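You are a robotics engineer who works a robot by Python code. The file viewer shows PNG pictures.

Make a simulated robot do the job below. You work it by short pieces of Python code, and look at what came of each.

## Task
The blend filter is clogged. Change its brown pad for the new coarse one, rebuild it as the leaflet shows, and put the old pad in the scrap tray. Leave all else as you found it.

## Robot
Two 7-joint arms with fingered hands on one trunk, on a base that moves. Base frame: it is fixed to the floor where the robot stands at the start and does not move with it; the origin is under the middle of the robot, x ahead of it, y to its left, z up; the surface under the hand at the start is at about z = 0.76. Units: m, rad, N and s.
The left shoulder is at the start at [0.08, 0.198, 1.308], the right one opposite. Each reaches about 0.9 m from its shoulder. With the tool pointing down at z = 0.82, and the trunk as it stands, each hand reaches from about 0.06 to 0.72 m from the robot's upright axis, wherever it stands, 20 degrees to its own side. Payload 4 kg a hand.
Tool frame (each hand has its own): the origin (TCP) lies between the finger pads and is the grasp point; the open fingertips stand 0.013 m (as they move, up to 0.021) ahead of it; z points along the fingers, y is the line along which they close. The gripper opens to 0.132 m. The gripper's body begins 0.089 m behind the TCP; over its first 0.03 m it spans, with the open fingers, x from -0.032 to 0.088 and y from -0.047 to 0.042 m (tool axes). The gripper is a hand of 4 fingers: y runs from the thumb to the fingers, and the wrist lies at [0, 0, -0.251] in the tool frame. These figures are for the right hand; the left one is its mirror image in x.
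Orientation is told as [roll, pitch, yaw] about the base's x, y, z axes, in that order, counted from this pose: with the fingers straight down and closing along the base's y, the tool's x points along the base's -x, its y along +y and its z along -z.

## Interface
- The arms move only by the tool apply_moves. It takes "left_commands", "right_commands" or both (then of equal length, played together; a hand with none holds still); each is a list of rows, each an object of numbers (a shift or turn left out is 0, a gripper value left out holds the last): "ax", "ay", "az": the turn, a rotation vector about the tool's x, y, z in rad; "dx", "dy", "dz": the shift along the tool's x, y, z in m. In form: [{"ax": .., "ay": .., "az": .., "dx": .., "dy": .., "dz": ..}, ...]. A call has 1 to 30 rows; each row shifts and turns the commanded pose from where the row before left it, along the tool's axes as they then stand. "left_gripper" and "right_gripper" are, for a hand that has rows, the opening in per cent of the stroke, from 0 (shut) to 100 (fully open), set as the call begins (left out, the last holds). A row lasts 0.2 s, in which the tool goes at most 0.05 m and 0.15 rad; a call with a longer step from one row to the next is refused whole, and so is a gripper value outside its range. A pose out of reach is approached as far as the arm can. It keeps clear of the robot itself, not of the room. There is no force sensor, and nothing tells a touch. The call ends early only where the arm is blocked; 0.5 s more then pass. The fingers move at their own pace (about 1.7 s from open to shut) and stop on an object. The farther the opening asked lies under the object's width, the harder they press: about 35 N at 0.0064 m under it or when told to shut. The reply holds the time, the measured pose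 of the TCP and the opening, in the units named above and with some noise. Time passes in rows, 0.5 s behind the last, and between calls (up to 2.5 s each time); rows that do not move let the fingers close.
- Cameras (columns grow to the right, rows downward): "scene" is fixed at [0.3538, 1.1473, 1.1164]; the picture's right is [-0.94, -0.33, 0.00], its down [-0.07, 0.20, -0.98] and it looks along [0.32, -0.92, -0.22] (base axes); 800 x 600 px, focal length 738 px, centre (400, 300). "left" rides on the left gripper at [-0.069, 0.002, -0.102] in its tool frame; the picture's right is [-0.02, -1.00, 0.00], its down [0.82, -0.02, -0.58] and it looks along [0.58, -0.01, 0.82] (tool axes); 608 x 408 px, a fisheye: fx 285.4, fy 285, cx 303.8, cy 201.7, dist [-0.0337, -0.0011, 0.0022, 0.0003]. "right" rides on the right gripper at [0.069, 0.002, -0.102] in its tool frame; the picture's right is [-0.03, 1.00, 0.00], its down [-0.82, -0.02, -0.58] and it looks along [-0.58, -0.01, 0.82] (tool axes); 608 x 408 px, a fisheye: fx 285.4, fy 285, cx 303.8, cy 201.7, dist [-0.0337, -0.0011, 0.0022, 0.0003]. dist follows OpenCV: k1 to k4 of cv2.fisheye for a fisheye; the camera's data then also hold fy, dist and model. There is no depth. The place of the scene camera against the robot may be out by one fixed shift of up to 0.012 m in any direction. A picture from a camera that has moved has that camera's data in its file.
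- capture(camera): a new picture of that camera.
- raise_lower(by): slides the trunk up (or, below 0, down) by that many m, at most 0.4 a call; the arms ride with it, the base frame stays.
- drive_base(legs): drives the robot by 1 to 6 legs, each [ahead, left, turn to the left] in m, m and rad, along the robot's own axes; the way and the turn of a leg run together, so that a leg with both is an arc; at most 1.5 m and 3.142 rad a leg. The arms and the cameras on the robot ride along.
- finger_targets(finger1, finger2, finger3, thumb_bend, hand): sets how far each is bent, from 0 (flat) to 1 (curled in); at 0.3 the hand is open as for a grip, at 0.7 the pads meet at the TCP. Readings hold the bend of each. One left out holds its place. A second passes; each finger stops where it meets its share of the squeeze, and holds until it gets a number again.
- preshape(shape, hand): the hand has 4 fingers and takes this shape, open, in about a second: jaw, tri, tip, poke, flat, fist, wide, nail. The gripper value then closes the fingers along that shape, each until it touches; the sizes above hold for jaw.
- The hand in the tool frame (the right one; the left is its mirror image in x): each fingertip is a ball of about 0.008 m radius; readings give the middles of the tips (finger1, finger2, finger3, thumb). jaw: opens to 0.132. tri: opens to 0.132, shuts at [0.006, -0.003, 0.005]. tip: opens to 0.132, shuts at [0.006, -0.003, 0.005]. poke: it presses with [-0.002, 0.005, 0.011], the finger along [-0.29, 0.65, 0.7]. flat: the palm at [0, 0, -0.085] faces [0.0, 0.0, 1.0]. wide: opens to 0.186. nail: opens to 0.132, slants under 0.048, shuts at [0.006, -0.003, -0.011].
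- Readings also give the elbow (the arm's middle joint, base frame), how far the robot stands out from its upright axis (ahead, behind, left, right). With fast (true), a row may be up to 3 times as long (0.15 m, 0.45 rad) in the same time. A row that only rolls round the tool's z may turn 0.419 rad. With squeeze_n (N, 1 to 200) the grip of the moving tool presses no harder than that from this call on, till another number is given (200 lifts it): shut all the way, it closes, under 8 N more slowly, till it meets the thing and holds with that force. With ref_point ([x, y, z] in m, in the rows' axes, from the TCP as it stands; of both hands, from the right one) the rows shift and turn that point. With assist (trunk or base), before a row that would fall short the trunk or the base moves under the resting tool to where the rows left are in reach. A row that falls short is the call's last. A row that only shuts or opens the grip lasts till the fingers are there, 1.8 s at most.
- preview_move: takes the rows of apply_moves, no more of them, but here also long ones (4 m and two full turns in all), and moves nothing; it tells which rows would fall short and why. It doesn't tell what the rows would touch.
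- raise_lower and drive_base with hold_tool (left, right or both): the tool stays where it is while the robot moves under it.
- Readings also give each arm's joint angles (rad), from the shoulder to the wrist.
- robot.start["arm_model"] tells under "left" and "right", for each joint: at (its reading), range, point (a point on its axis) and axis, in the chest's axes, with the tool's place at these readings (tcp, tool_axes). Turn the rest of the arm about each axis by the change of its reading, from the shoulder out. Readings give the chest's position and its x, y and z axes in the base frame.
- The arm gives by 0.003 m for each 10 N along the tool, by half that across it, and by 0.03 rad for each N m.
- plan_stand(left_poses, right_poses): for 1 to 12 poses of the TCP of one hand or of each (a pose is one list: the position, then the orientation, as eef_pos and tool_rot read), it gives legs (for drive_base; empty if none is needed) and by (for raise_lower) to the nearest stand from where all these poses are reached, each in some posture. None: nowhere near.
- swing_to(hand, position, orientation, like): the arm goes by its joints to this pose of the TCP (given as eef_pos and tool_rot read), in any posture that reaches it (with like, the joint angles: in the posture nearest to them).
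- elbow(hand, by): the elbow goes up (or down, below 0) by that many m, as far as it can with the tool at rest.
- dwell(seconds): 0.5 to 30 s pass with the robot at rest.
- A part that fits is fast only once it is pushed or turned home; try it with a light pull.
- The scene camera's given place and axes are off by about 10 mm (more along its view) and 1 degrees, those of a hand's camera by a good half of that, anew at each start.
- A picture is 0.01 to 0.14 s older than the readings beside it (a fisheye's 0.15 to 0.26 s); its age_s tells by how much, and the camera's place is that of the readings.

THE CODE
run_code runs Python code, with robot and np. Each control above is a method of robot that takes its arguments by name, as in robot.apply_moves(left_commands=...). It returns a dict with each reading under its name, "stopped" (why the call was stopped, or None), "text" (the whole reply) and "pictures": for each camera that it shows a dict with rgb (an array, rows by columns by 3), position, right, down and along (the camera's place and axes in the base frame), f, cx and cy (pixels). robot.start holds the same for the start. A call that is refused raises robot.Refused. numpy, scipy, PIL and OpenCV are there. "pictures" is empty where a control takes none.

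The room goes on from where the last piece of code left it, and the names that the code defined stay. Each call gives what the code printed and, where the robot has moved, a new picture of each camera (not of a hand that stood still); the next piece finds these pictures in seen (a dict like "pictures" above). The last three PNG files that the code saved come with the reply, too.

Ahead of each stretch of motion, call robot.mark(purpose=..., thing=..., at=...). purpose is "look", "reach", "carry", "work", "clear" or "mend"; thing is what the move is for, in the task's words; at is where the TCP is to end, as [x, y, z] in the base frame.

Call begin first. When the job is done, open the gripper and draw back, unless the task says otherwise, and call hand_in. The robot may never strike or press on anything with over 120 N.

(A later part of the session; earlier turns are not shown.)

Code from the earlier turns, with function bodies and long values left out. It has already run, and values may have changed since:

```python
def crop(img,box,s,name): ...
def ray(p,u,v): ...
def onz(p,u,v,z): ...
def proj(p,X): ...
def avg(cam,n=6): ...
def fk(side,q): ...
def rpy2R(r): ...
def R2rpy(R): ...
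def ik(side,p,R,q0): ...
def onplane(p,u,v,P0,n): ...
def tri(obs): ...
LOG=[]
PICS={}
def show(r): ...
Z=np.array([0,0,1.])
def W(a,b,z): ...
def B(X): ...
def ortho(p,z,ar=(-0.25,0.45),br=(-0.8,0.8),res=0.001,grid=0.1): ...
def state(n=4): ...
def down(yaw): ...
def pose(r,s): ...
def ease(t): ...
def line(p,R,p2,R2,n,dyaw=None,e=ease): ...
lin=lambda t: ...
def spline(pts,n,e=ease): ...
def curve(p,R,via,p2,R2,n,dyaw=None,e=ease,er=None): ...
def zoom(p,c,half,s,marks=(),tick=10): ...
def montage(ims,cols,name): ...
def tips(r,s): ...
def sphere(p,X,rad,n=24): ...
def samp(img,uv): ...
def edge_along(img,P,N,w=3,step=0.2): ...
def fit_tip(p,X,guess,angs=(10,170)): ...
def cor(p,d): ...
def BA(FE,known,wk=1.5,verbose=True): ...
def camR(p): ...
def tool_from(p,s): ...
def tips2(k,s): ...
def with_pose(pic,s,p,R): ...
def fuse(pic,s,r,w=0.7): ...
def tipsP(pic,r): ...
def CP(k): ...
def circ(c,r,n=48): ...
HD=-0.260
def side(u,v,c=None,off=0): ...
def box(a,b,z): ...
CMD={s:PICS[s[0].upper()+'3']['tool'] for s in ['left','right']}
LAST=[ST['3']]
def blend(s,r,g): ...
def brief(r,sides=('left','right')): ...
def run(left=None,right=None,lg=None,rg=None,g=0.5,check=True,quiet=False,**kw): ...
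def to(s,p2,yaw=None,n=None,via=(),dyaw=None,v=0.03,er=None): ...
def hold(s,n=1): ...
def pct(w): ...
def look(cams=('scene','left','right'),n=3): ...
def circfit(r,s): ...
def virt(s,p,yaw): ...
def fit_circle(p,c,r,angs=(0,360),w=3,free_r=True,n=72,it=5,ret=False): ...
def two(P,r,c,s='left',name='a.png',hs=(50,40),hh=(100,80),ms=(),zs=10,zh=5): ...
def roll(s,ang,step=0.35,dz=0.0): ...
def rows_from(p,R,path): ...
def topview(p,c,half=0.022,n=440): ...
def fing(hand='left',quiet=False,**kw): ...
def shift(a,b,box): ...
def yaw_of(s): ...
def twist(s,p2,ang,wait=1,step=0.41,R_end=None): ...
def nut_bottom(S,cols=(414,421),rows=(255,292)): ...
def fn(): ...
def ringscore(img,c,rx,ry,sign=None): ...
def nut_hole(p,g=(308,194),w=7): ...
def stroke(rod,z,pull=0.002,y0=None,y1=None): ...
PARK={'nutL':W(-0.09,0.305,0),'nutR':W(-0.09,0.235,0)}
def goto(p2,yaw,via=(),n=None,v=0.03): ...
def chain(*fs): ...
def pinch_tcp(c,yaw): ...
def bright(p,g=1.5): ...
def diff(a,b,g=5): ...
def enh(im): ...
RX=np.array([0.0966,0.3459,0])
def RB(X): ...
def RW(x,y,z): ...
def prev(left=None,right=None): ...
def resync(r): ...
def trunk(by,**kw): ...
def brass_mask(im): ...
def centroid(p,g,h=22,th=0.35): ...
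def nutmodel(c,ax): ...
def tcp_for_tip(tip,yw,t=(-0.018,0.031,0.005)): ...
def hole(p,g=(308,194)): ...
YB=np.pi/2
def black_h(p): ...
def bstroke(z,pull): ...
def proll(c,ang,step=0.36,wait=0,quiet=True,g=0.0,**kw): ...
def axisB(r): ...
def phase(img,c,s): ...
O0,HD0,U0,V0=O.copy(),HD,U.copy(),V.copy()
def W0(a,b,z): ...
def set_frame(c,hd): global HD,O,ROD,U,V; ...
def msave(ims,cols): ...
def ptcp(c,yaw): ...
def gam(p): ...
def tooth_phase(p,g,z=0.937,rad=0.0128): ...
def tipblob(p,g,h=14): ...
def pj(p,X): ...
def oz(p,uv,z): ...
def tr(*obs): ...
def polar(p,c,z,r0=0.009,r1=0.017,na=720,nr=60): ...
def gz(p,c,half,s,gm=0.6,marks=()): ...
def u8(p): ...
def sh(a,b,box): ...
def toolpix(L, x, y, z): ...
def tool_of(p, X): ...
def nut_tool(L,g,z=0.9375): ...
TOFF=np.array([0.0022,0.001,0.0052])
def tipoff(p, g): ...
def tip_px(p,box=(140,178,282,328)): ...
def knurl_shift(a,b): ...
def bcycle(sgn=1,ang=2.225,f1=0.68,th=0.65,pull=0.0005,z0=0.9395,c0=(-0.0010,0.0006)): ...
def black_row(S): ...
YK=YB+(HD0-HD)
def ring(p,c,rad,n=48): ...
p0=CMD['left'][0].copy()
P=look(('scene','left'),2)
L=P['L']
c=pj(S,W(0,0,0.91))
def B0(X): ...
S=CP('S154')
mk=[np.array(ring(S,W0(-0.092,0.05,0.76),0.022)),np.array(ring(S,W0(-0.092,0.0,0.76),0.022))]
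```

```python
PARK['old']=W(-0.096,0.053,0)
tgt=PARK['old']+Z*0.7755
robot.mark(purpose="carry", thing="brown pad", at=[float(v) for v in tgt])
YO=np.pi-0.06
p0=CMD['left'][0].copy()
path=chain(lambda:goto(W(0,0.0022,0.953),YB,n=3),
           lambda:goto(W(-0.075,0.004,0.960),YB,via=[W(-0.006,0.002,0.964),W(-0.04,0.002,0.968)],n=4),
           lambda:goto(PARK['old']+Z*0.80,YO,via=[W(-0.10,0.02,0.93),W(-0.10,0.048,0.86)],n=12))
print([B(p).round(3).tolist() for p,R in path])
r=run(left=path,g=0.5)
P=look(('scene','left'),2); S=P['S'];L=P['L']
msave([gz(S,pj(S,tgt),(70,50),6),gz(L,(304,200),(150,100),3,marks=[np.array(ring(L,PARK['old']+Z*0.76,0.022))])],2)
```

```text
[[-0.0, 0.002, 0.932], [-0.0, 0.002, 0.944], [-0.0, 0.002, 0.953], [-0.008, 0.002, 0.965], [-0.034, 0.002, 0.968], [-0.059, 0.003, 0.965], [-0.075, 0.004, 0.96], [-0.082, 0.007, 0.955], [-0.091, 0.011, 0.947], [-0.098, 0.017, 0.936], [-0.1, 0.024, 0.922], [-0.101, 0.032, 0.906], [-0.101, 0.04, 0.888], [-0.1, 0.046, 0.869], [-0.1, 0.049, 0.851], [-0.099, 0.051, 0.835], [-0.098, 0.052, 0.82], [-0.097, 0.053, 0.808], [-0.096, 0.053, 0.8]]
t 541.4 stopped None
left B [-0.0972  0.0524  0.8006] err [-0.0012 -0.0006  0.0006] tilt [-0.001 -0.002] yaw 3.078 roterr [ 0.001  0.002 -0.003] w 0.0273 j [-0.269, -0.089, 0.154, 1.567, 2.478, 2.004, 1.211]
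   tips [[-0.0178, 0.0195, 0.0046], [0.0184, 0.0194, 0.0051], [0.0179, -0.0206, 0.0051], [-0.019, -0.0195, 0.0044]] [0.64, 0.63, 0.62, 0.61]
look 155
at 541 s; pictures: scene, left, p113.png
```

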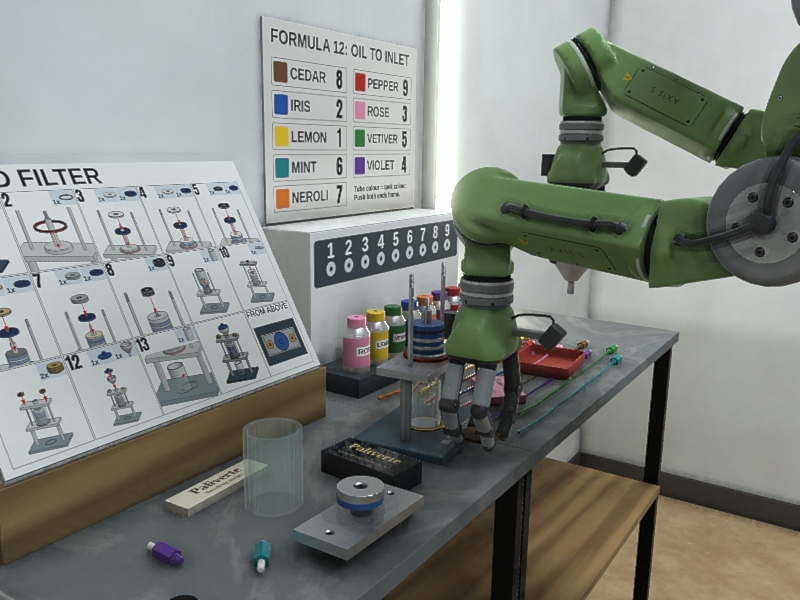

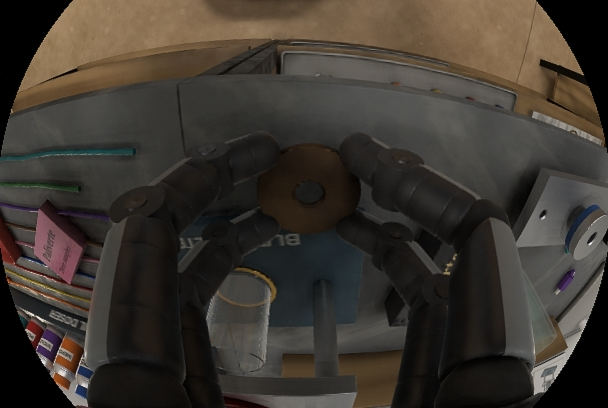

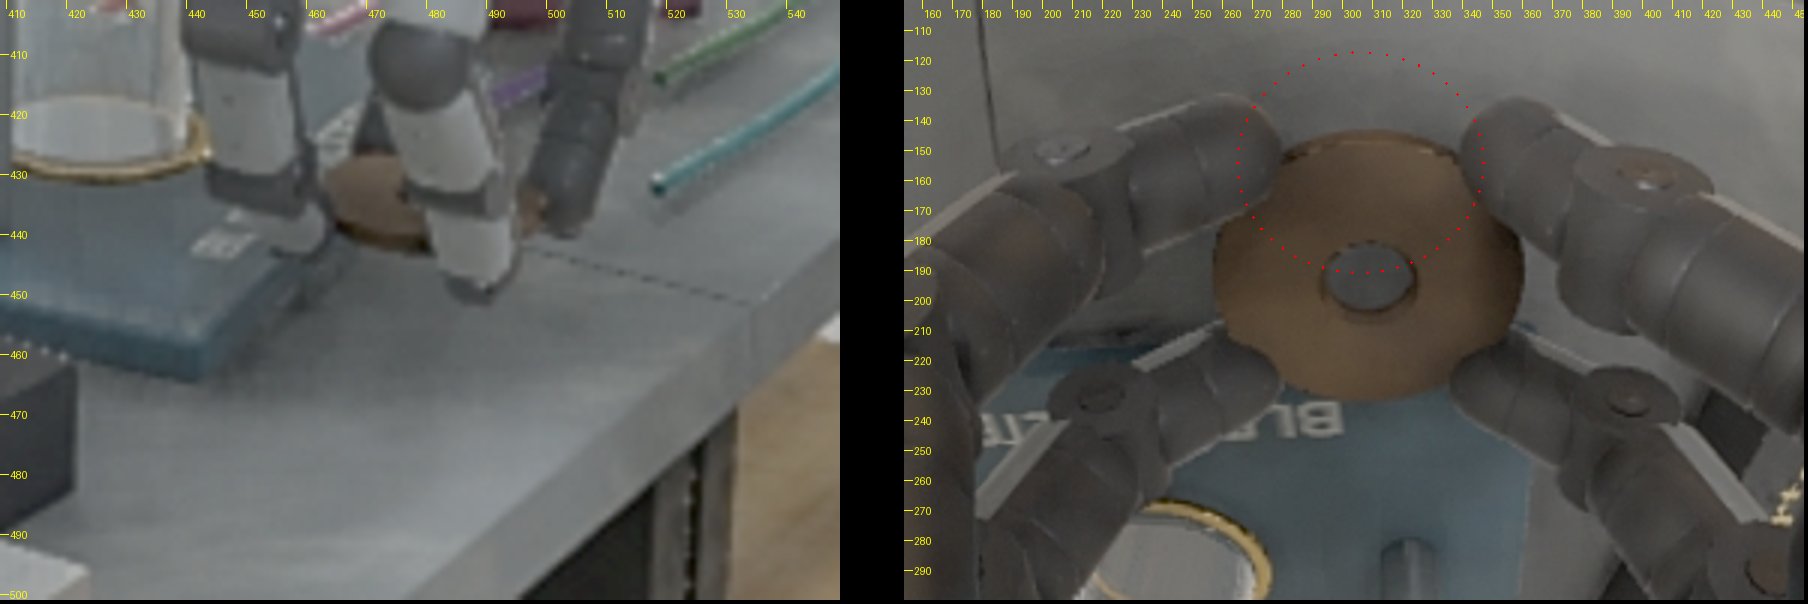

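```python
L=CP('L155'); zt=pose(LAST[0],'left')[0][2]
res=fit_circle(L,oz(L,(308,192),zt-0.004),0.007,w=2); print('bore',tool_of(L,res[0])+TOFF,res[1:])
r=run(left=to('left',PARK['old']+Z*0.7755,n=4),g=0.0)
robot.mark(purpose="clear", thing="brown pad", at=[float(v) for v in PARK['old']+Z*0.7755])
r=run(left=hold('left',1),lg=pct(0.043),g=0.0)
P=look(('scene','left'),2); S=P['S'];L=P['L']
msave([gz(S,pj(S,tgt),(70,50),6),gz(L,(304,200),(150,100),3,marks=[np.array(ring(L,PARK['old']+Z*0.764,0.022))])],2)
```

```text
bore [-0.0001435  -0.00118966  0.00385343] (np.float64(0.006335069906916257), 0.3699667070441497)
t 542.7 stopped None
left B [-0.0974  0.0527  0.7746] err [-0.0014 -0.0003 -0.0009] tilt [-0.002 -0.005] yaw 3.076 roterr [ 0.002  0.004 -0.004] w 0.0273 j [-0.267, -0.059, 0.11, 1.504, 2.534, 1.89, 1.265]
   tips [[-0.0178, 0.0195, 0.0046], [0.0184, 0.0194, 0.0051], [0.0179, -0.0206, 0.0051], [-0.019, -0.0195, 0.0044]] [0.64, 0.63, 0.62, 0.61]
t 543.9 stopped None
left B [-0.0975  0.0528  0.7748] err [-0.0015 -0.0002 -0.0007] tilt [-0.002 -0.003] yaw 3.076 roterr [ 0.002  0.002 -0.004] w 0.0433 j [-0.267, -0.059, 0.11, 1.504, 2.534, 1.89, 1.265]
   tips [[-0.0177, 0.0291, 0.0043], [0.0184, 0.0286, 0.0049], [0.0179, -0.0296, 0.0046], [-0.0182, -0.0295, 0.0051]] [0.57, 0.57, 0.57, 0.57]
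look 156
at 544 s; pictures: scene, left, p114.png
```

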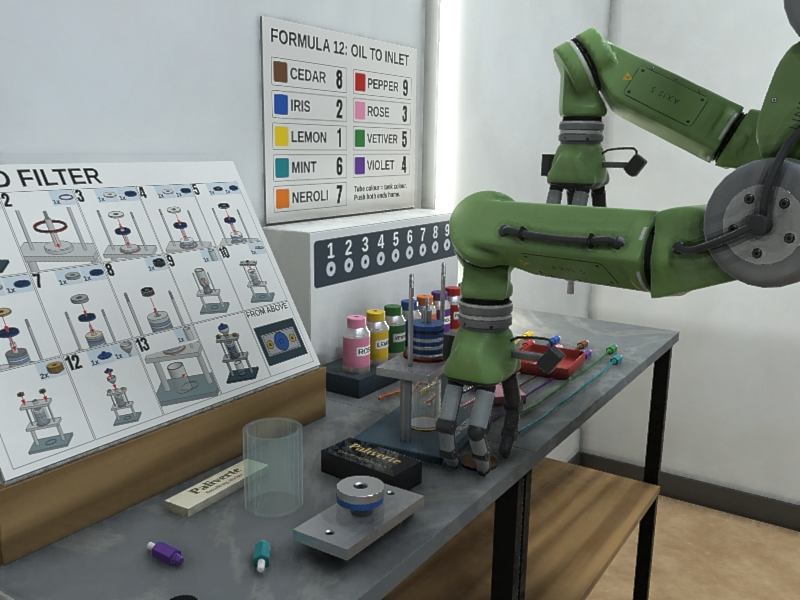

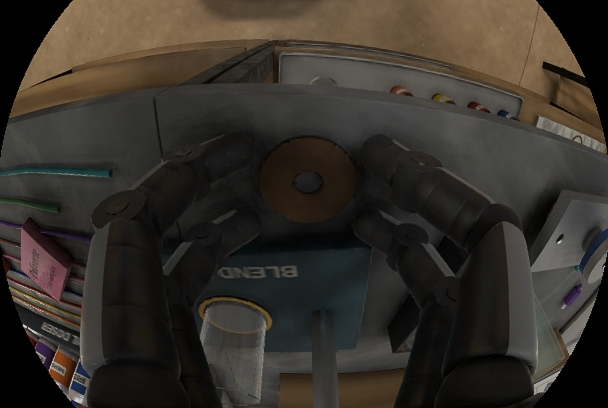

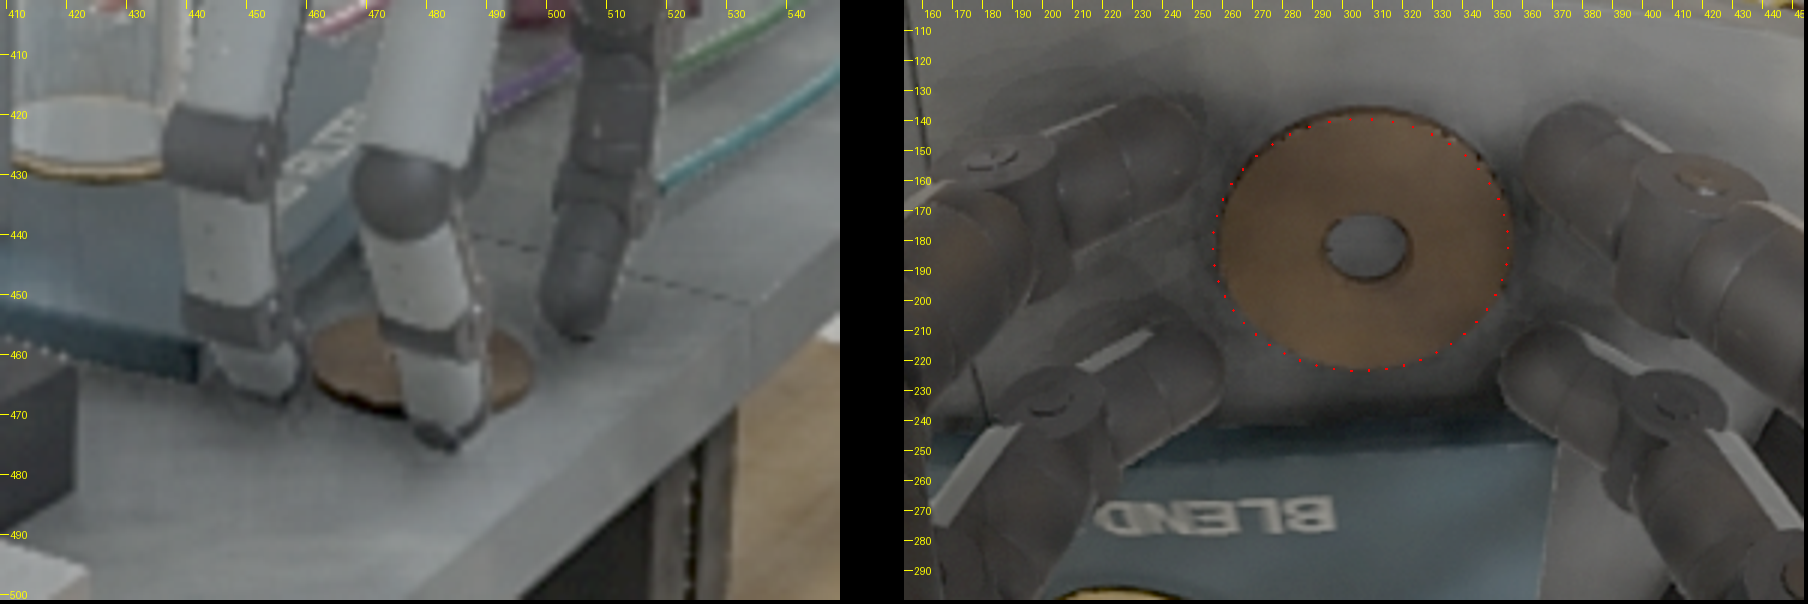

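```python
L=CP('L156'); res=fit_circle(L,oz(L,(307,181),0.764),0.022,angs=(-80,80),w=3); print(B(res[0]),res[1:])
PARK['old']=np.array(oz(L,(307,181.5),0.764)); print(B(PARK['old']))
NEW=W0(0.115,0.76,0.785); print(NEW)
cand=[]
for k in PICS:
    if k[0] in 'LR':
        p=CP(k); d=NEW-np.array(p['position']); dist=np.linalg.norm(d); cosang=d@np.array(p['along'])/dist
        uv=pj(p,NEW)
        if cosang>0.4 and 20<uv[0]<590 and 10<uv[1]<400: cand.append((round(dist,3),k,uv.round(0),round(cosang,2)))
cand.sort(key=lambda x:x[0]); print(cand[:25])
for yaw in [YO,YK]:
    print(robot.plan_stand(left_poses=[list(map(float,NEW))+[0,0,float((HD+yaw+np.pi)%(2*np.pi)-np.pi)],list(map(float,NEW+Z*0.1))+[0,0,float((HD+yaw+np.pi)%(2*np.pi)-np.pi)]])['text'])
```

```text
[-0.09622627  0.05388211  0.764     ] (np.float64(0.021723034991022145), 0.1836289486260475)
[-0.09801499  0.05343251  0.764     ]
[0.9069189  0.98477868 0.785     ]
[(np.float64(0.561), 'L3', array([556., 189.]), np.float64(0.61)), (np.float64(0.588), 'L35', array([543., 280.]), np.float64(0.62)), (np.float64(0.798), 'L13', array([ 29., 251.]), np.float64(0.53)), (np.float64(0.799), 'L15', array([ 30., 248.]), np.float64(0.54)), (np.float64(0.799), 'L17', array([ 29., 250.]), np.float64(0.53)), (np.float64(0.807), 'L19', array([ 55., 276.]), np.float64(0.59)), (np.float64(0.807), 'L21', array([ 57., 277.]), np.float64(0.6)), (np.float64(0.813), 'L20', array([ 83., 299.]), np.float64(0.65)), (np.float64(0.815), 'L22', array([ 83., 298.]), np.float64(0.65)), (np.float64(0.821), 'L23', array([ 87., 293.]), np.float64(0.67)), (np.float64(0.827), 'L10', array([177., 351.]), np.float64(0.76)), (np.float64(0.829), 'L11', array([178., 350.]), np.float64(0.77)), (np.float64(0.83), 'L12', array([178., 350.]), np.float64(0.77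)), (np.float64(0.83), 'L14', array([176., 350.]), np.float64(0.77)), (np.float64(0.83), 'L16', array([177., 350.]), np.float64(0.77)), (np.float64(0.83), 'L18', array([177., 350.]), np.float64(0.77)), (np.float64(0.867), 'L67', array([261., 387.]), np.float64(0.78)), (np.float64(0.876), 'L62', array([261., 382.]), np.float64(0.79)), (np.float64(0.88), 'L66', array([262., 375.]), np.float64(0.8)), (np.float64(0.885), 'L61', array([262., 373.]), np.float64(0.81)), (np.float64(0.887), 'R5', array([438., 343.]), np.float64(0.77)), (np.float64(0.89), 'R4', array([437., 341.]), np.float64(0.77)), (np.float64(0.892), 'L63', array([262., 367.]), np.float64(0.82)), (np.float64(0.903), 'L46', array([ 56., 282.]), np.float64(0.59)), (np.float64(0.903), 'L47', array([ 79., 309.]), np.float64(0.62))]
legs: [[0.075, 0.45, 0.0]]
by: -0.3
legs: [[0.075, 0.45, 0.0]]
by: -0.3
at 544 s; pictures: scene
```

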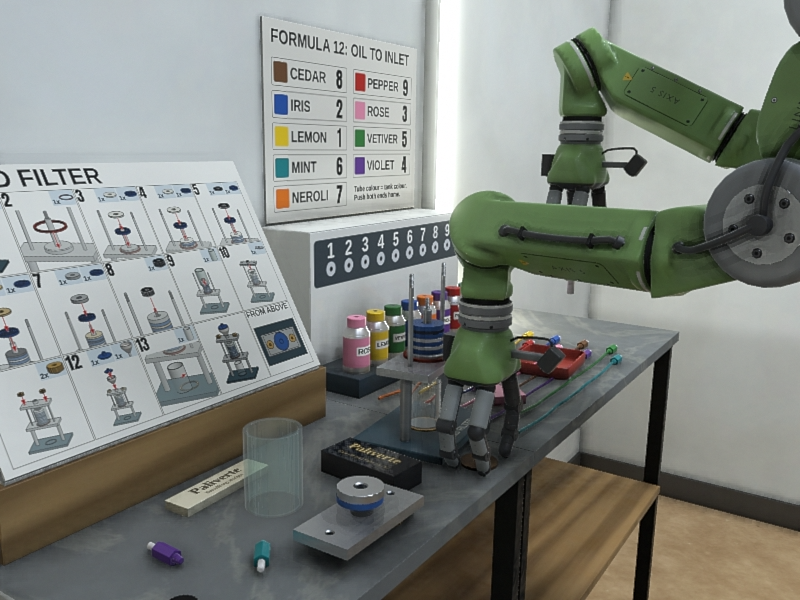

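```python
ims=[]
for k in ['L3','L35']:
    p=CP(k); ims.append(gz(p,(304,204),(304,204),1,0.7).resize((912,612)))
for k in ['L3','L35']:
    p=CP(k); ims.append(gz(p,pj(p,NEW),(57,38),8,0.7,marks=[pj(p,NEW)]))
msave(ims,2)
for k in ['L3','L35']: print(k,B0(CP(k)['position']).round(3))
```

```text
L3 [-0.154  0.364  1.078]
L35 [-0.267  0.367  0.998]
at 544 s; pictures: p115.png
```

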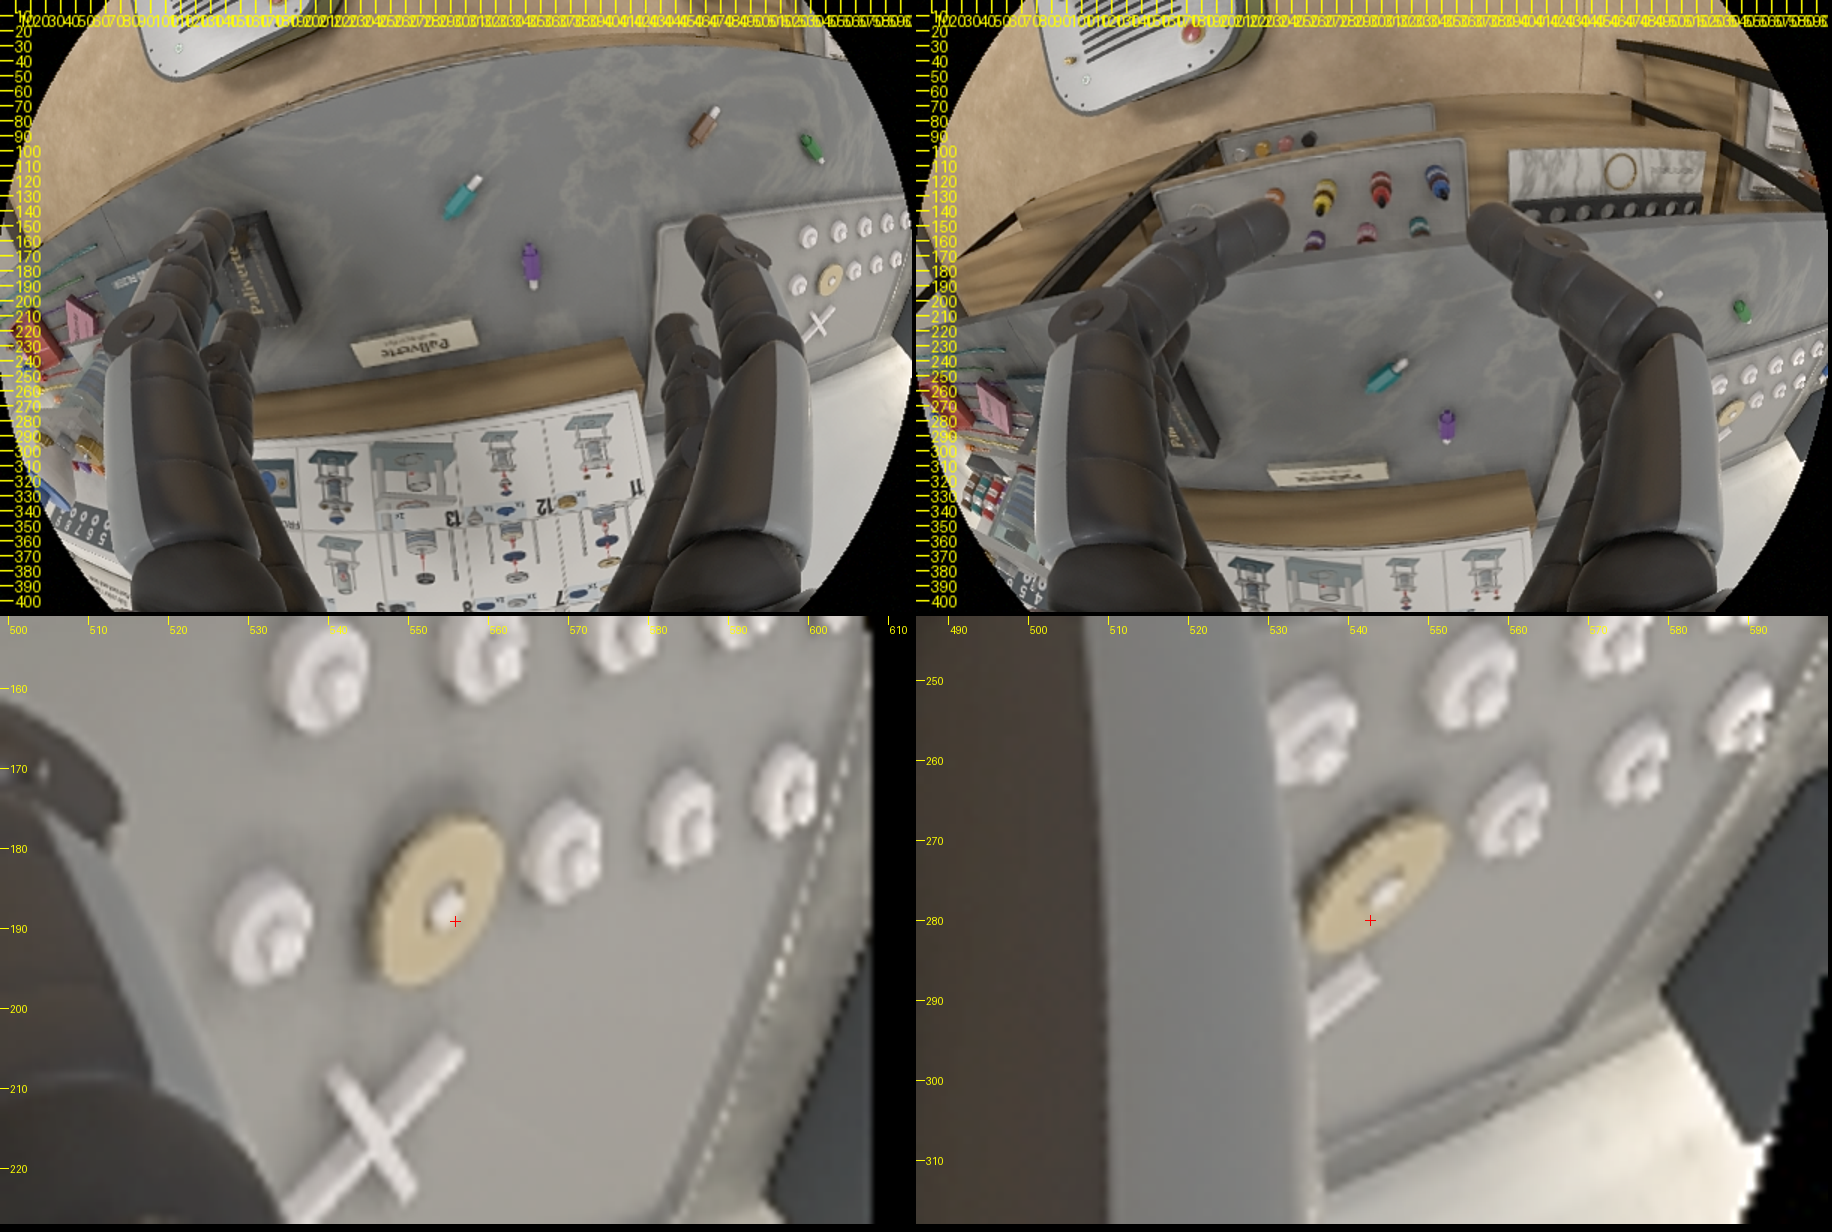

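```python
p=CP('L35')
for nm,uv,z in [('leg2 foot',(469,30),0),('bench leg foot',(468,82),0),('x',(560,60),0.0)]:
    print(nm,B0(oz(p,uv,z)).round(3))
print('robot',B0(RX).round(3))
X,e=tr((CP('L3'),(554.5,187.5)),(CP('L35'),(544,276.3))); print('peg',B0(X).round(3),e)
for z in [0.775,0.785]:
    print([B0(oz(CP(k),uv,z)).round(3) for k,uv in [('L3',(554.5,187.5)),('L35',(544,276.3))]])
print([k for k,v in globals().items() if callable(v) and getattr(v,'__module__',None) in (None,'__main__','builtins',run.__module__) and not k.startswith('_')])
for s in ['left']:
    print(robot.start['arm_model'][s])
msave([gz(p,(500,70),(108,70),7,0.8)],1)
```

```text
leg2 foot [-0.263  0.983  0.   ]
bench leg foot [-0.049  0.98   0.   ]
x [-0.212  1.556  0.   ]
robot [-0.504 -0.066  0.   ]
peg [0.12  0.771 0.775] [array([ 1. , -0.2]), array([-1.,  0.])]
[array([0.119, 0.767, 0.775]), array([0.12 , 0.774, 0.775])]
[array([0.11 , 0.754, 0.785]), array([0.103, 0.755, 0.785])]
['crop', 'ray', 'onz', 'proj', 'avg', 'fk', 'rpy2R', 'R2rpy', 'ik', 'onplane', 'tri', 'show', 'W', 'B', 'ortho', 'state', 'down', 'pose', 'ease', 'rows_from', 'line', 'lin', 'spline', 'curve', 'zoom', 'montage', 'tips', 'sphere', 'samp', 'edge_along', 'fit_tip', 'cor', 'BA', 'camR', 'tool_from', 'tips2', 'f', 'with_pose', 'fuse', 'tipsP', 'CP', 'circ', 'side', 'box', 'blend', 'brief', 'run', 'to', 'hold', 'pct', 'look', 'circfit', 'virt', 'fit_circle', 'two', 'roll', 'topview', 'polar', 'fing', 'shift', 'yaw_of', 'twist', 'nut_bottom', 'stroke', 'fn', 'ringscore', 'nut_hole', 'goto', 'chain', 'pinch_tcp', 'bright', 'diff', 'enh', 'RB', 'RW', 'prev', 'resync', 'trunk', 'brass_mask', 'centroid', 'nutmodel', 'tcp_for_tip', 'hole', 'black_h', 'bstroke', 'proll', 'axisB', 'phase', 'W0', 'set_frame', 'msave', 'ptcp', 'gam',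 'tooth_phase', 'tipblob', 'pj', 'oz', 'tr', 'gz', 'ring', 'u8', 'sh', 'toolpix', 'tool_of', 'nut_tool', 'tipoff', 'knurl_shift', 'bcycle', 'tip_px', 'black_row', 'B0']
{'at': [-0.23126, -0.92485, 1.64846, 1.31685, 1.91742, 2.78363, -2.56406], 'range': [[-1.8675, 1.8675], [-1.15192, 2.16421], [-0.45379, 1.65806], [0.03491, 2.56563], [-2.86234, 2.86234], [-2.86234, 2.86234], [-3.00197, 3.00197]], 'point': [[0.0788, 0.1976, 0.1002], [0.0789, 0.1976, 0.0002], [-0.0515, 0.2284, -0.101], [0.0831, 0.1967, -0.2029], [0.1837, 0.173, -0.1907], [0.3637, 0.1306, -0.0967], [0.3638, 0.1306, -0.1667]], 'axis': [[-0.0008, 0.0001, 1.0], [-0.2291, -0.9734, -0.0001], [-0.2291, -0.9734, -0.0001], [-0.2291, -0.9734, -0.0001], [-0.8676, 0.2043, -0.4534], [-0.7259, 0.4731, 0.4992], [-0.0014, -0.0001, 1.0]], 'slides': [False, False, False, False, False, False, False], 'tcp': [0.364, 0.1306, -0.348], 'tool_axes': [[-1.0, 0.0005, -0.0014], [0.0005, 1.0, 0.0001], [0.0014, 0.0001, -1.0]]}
at 544 s; pictures: p116.png
```

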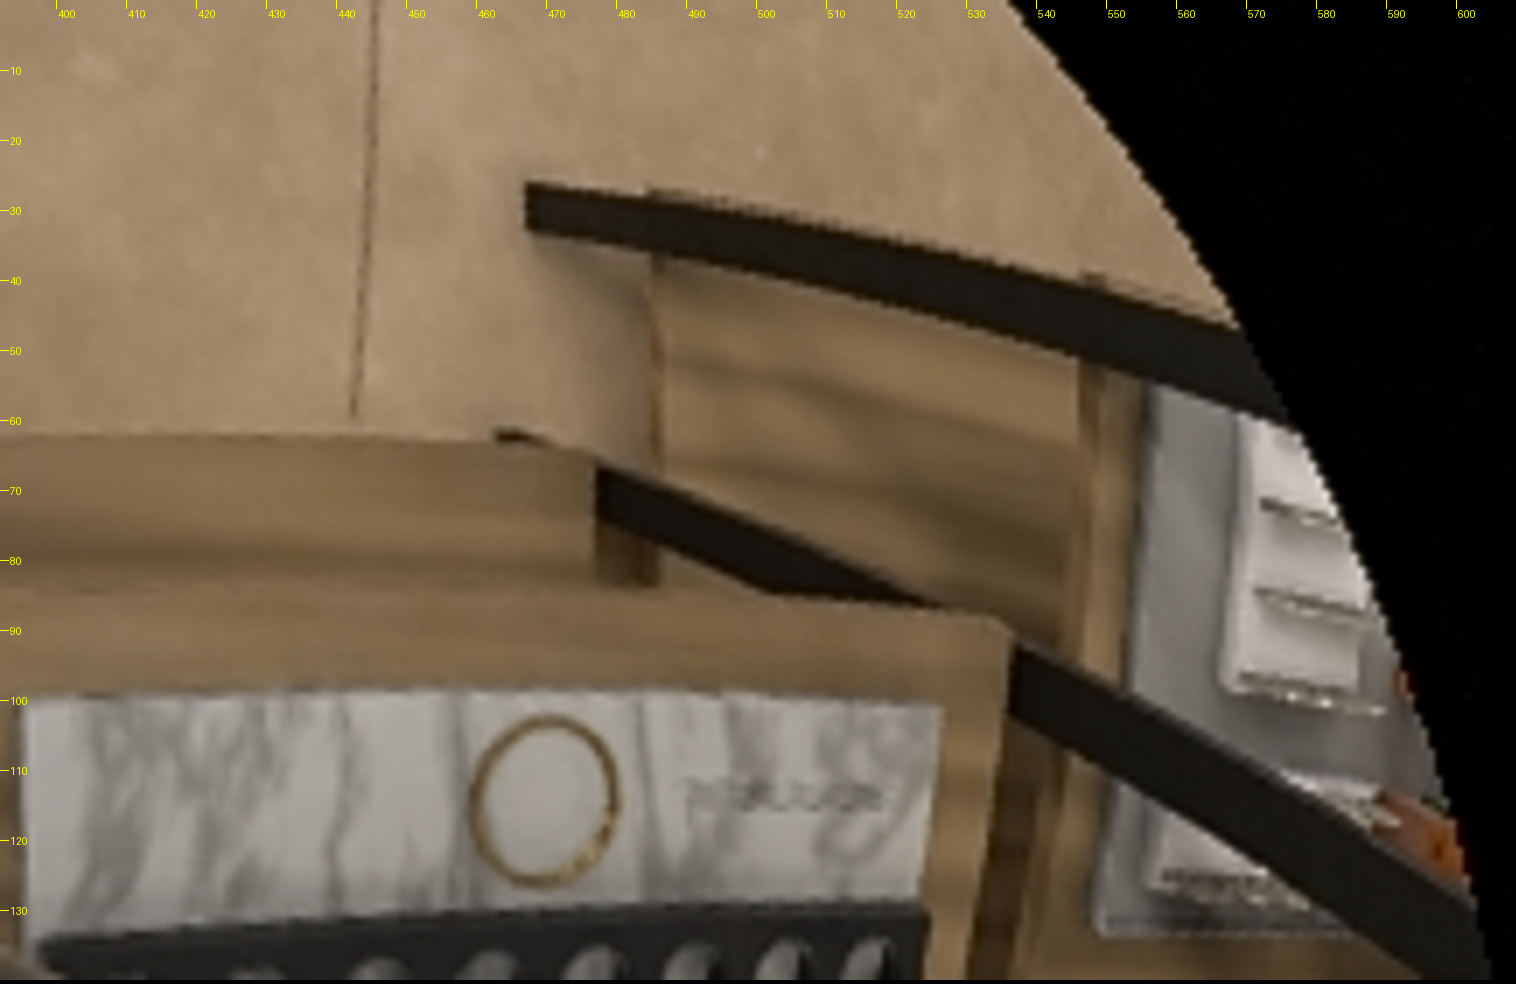

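```python
def seen_in(X,lo=0.35):
    cand=[]
    for k in PICS:
        if k[0] in 'LR':
            p=CP(k); d=X-np.array(p['position']); dist=np.linalg.norm(d); cosang=d@np.array(p['along'])/dist
            uv=pj(p,X)
            if cosang>lo and 25<uv[0]<585 and 8<uv[1]<400 and np.hypot(uv[0]-304,uv[1]-202)<290: cand.append((round(float(dist),2),k,uv.round(0).tolist(),round(float(cosang),2)))
    cand.sort(key=lambda x:-x[3]); return cand
SC=np.array([0.3538,1.1473,1.1164]); print(B0(SC))
print(seen_in(SC)[:10]); print(seen_in(SC*[1,1,0]+Z*0.5)[:10]); c3=seen_in(SC*[1,1,0]); print(c3[:10])
ks=[c[1] for c in c3[:2]]+[c[1] for c in seen_in(W0(-0.7,0.7,0))[:2]]
fp=np.array([W0(a,b,0) for a in np.linspace(-0.79,-0.19,7) for b in np.linspace(0.2,0.85,7)])
msave([gz(CP(k),(304,204),(304,204),1,0.7,marks=[proj(CP(k),fp)]).resize((912,612)) for k in ks],2); print(ks)
```

```text
[-0.46130963  0.77486287  1.1164    ]
[]
[(1.1, 'L23', [264.0, 308.0], 0.92), (1.09, 'L10', [356.0, 313.0], 0.91), (1.09, 'L11', [357.0, 311.0], 0.91), (1.09, 'L12', [357.0, 311.0], 0.91), (1.09, 'L14', [355.0, 311.0], 0.91), (1.09, 'L16', [356.0, 311.0], 0.91), (1.09, 'L18', [355.0, 311.0], 0.91), (1.09, 'L20', [261.0, 313.0], 0.91), (1.09, 'L22', [262.0, 312.0], 0.91), (1.17, 'L58', [278.0, 321.0], 0.91)]
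[(1.41, 'L10', [343.0, 227.0], 0.99), (1.42, 'L11', [343.0, 226.0], 0.99), (1.42, 'L12', [344.0, 225.0], 0.99), (1.42, 'L14', [342.0, 226.0], 0.99), (1.42, 'L16', [342.0, 226.0], 0.99), (1.42, 'L18', [342.0, 225.0], 0.99), (1.42, 'L20', [272.0, 227.0], 0.99), (1.42, 'L22', [272.0, 226.0], 0.99), (1.43, 'L23', [274.0, 223.0], 0.99), (1.47, 'L49', [282.0, 240.0], 0.99)]
['L10', 'L11', 'L19', 'L20']
at 544 s; pictures: p117.png
```

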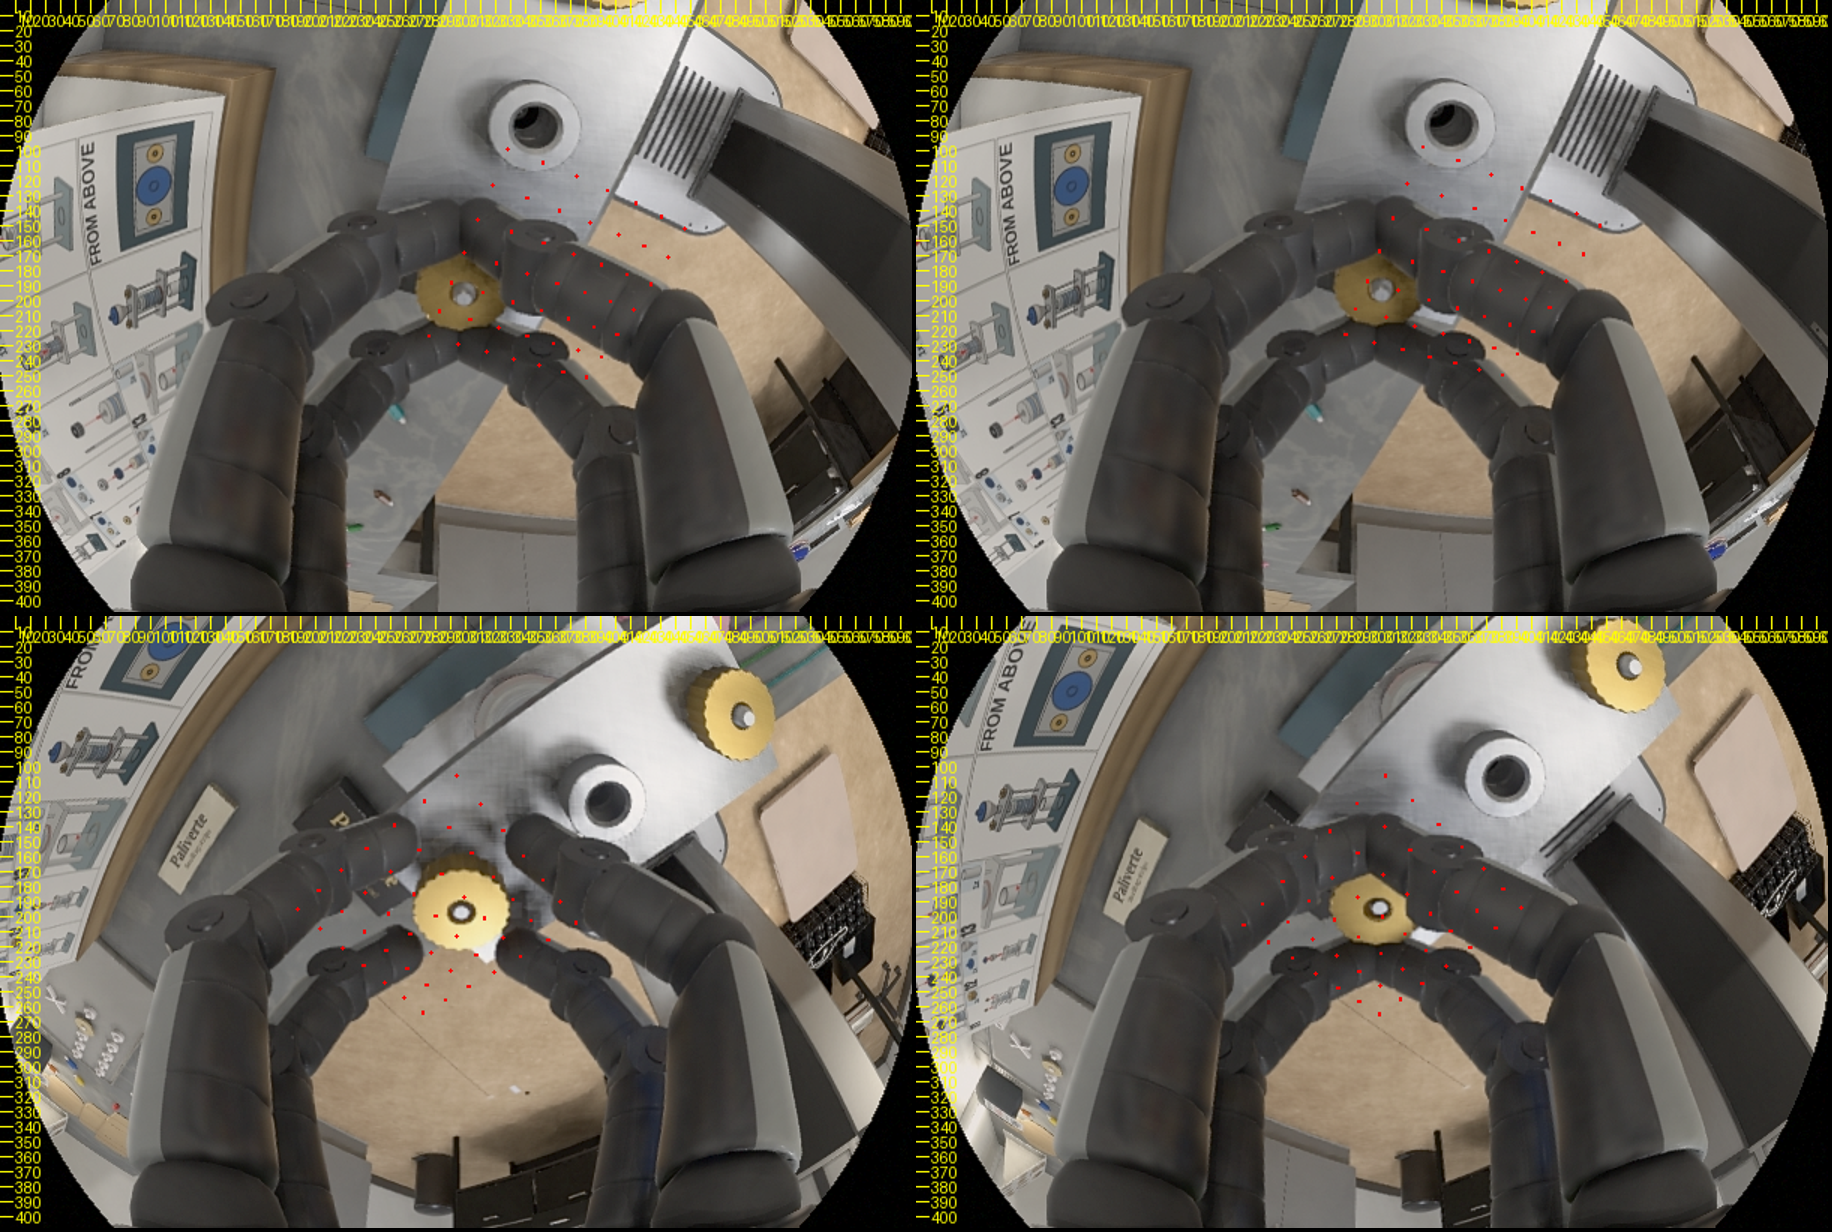

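```python
BASE0=np.array(LAST[0]['robot x, y, heading']); print(BASE0)
p1=W(-0.10,0.075,0.95)
robot.mark(purpose="clear", thing="brown pad", at=[float(v) for v in p1])
r=run(left=goto(p1,YO,via=[W(-0.097,0.053,0.81)],n=7),g=0.5)
NEW=W0(0.12,0.771,0.775)
robot.mark(purpose="reach", thing="new coarse pad", at=[float(v) for v in NEW+Z*0.005])
r=robot.drive_base(legs=[[0.03,0.55,0.0]]); LOG.append(r); LAST[0]=r; resync(r); brief(r); print(r['robot x, y, heading'],r['stands out'])
print(B0(pose(r,'left')[0]),B0(pose(r,'right')[0]))
P=look(('left','right'),2)
msave([gz(P['L'],(304,204),(304,204),1,0.7,marks=[pj(P['L'],NEW)]).resize((912,612)),gz(P['R'],(304,204),(304,204),1,0.7).resize((912,612))],2)
```

```text
[ 0.0966  0.3459 -0.237 ]
t 545.8 stopped None
left B [-0.0995  0.0766  0.9499] err [ 0.0005  0.0016 -0.0001] tilt [0.    0.006] yaw 3.085 roterr [-0.001 -0.006  0.004] w 0.0419 j [-0.204, -0.314, 0.656, 1.698, 1.934, 2.766, 0.607]
   tips [[-0.0177, 0.0291, 0.0043], [0.0184, 0.0286, 0.0049], [0.0179, -0.0296, 0.0046], [-0.0172, -0.0294, 0.0061]] [0.57, 0.57, 0.57, 0.57]
t 549.3 stopped None
left B [-0.0182  0.6159  0.9509] err [0. 0. 0.] tilt [0.001 0.004] yaw 3.091 roterr [0. 0. 0.] w 0.0419 j [-0.206, -0.314, 0.661, 1.693, 1.929, 2.772, 0.606]
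   tips [[-0.0177, 0.0291, 0.0043], [0.0184, 0.0286, 0.0049], [0.0179, -0.0296, 0.0046], [-0.0172, -0.0294, 0.0061]] [0.57, 0.57, 0.57, 0.57]
right B [-0.043   0.324   0.9765] err [0. 0. 0.] tilt [0.003 0.001] yaw -0.115 roterr [0. 0. 0.] w 0.0324 j [-0.105, -0.48, 1.002, 1.511, 1.946, 2.754, 0.501]
   tips [[0.0186, 0.0248, 0.0048], [-0.0173, 0.0249, 0.0051], [-0.0179, -0.0241, 0.0051], [0.019, -0.0232, 0.005]] [0.6, 0.6, 0.61, 0.61]
[0.2599, 0.8659, -0.234] [0.466, 0.275, 0.276, 0.275]
[-0.08230486  0.6182333   0.9509    ] [-0.07240018  0.32543877  0.9765    ]
look 157
at 549 s; pictures: scene, right, left, p118.png
```

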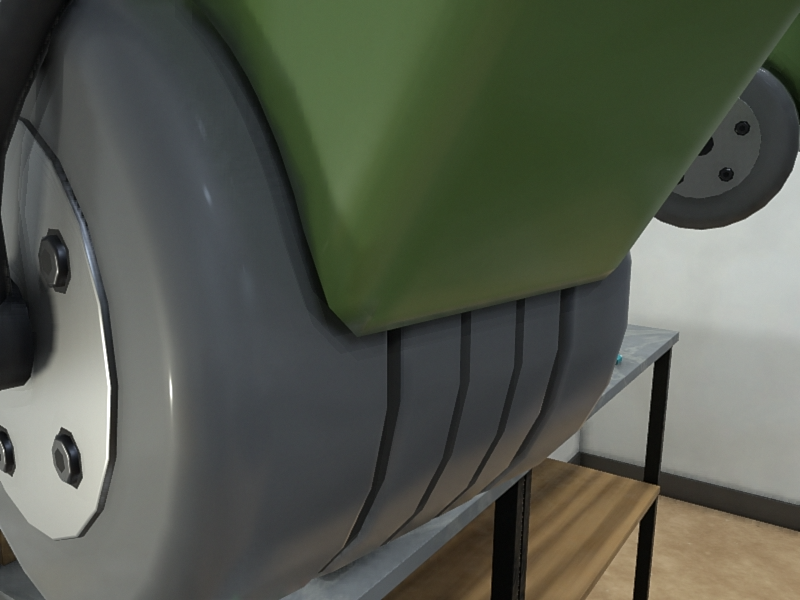

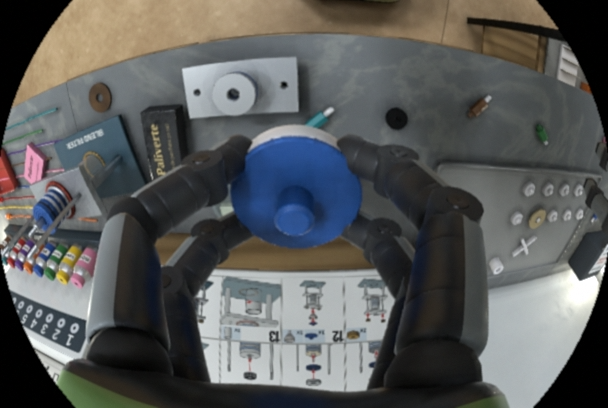

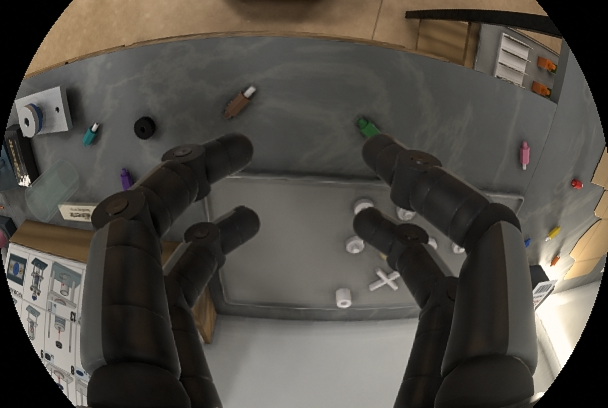

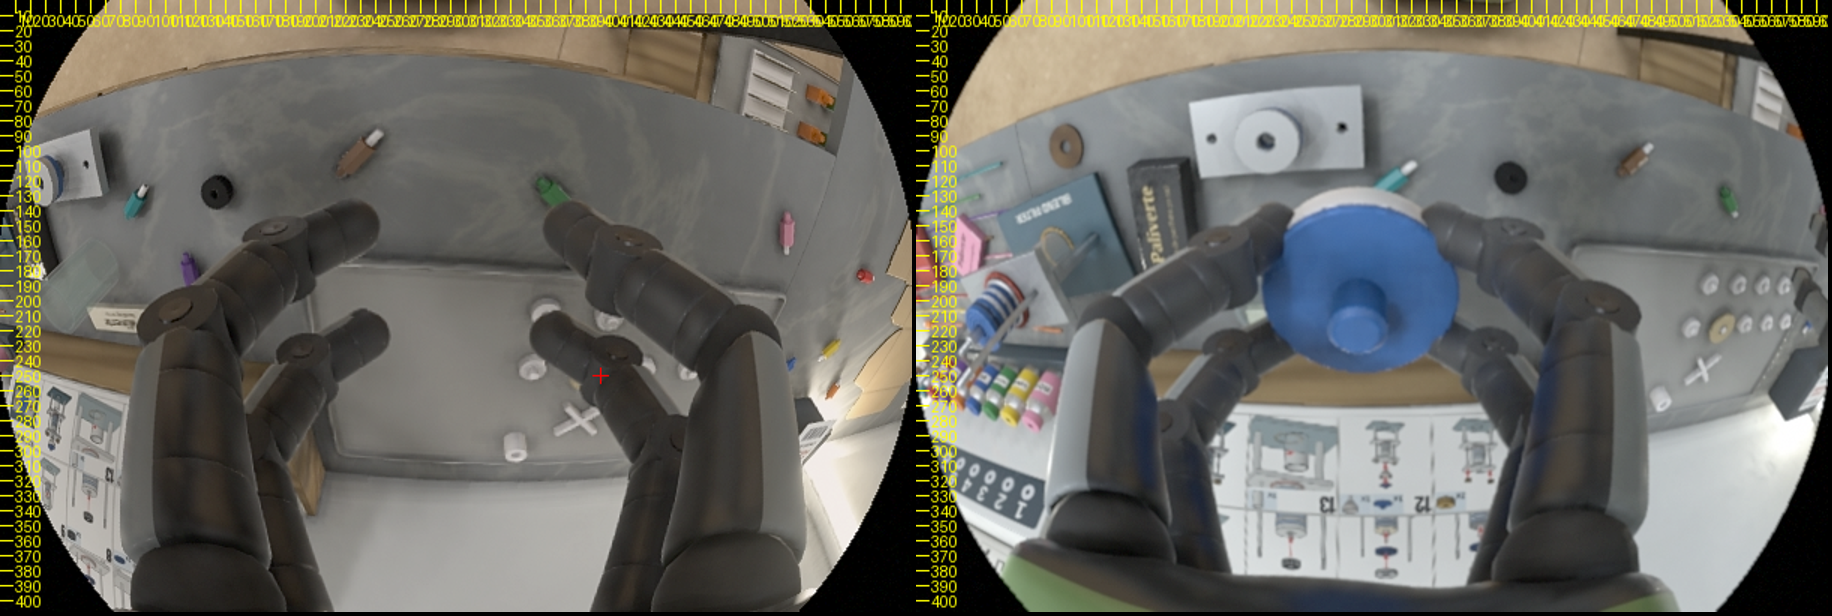

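```python
L=CP('L157'); print('wall',B0(oz(L,(304,318),0.76)))
R_=CP('R157'); print('pad by right cam',B0(oz(R_,(537,218),0.775)))
YN=np.pi+(HD0-HD)
r=run(left=goto(W0(0.112,0.769,0.93),YN,n=9),g=0.7)
P=look(('left',),3); L=P['L']
msave([gz(L,(304,160),(150,110),5,0.9,marks=[pj(L,NEW)])],1)
```

```text
wall [0.32766903 0.64971812 0.76      ]
pad by right cam [0.11379474 0.76114177 0.775     ]
t 552.3 stopped None
left B [0.1931 0.7438 0.9293] err [ 0.0006  0.0012 -0.0007] tilt [-0.001 -0.002] yaw 3.018 roterr [ 0.001  0.002 -0.005] w 0.0419 j [0.148, 0.485, 0.262, 1.025, 2.356, 2.213, 0.607]
   tips [[-0.0177, 0.0291, 0.0043], [0.0184, 0.0286, 0.0049], [0.0179, -0.0296, 0.0046], [-0.0172, -0.0294, 0.0061]] [0.57, 0.57, 0.57, 0.57]
look 158
at 552 s; pictures: scene, left, p119.png
```

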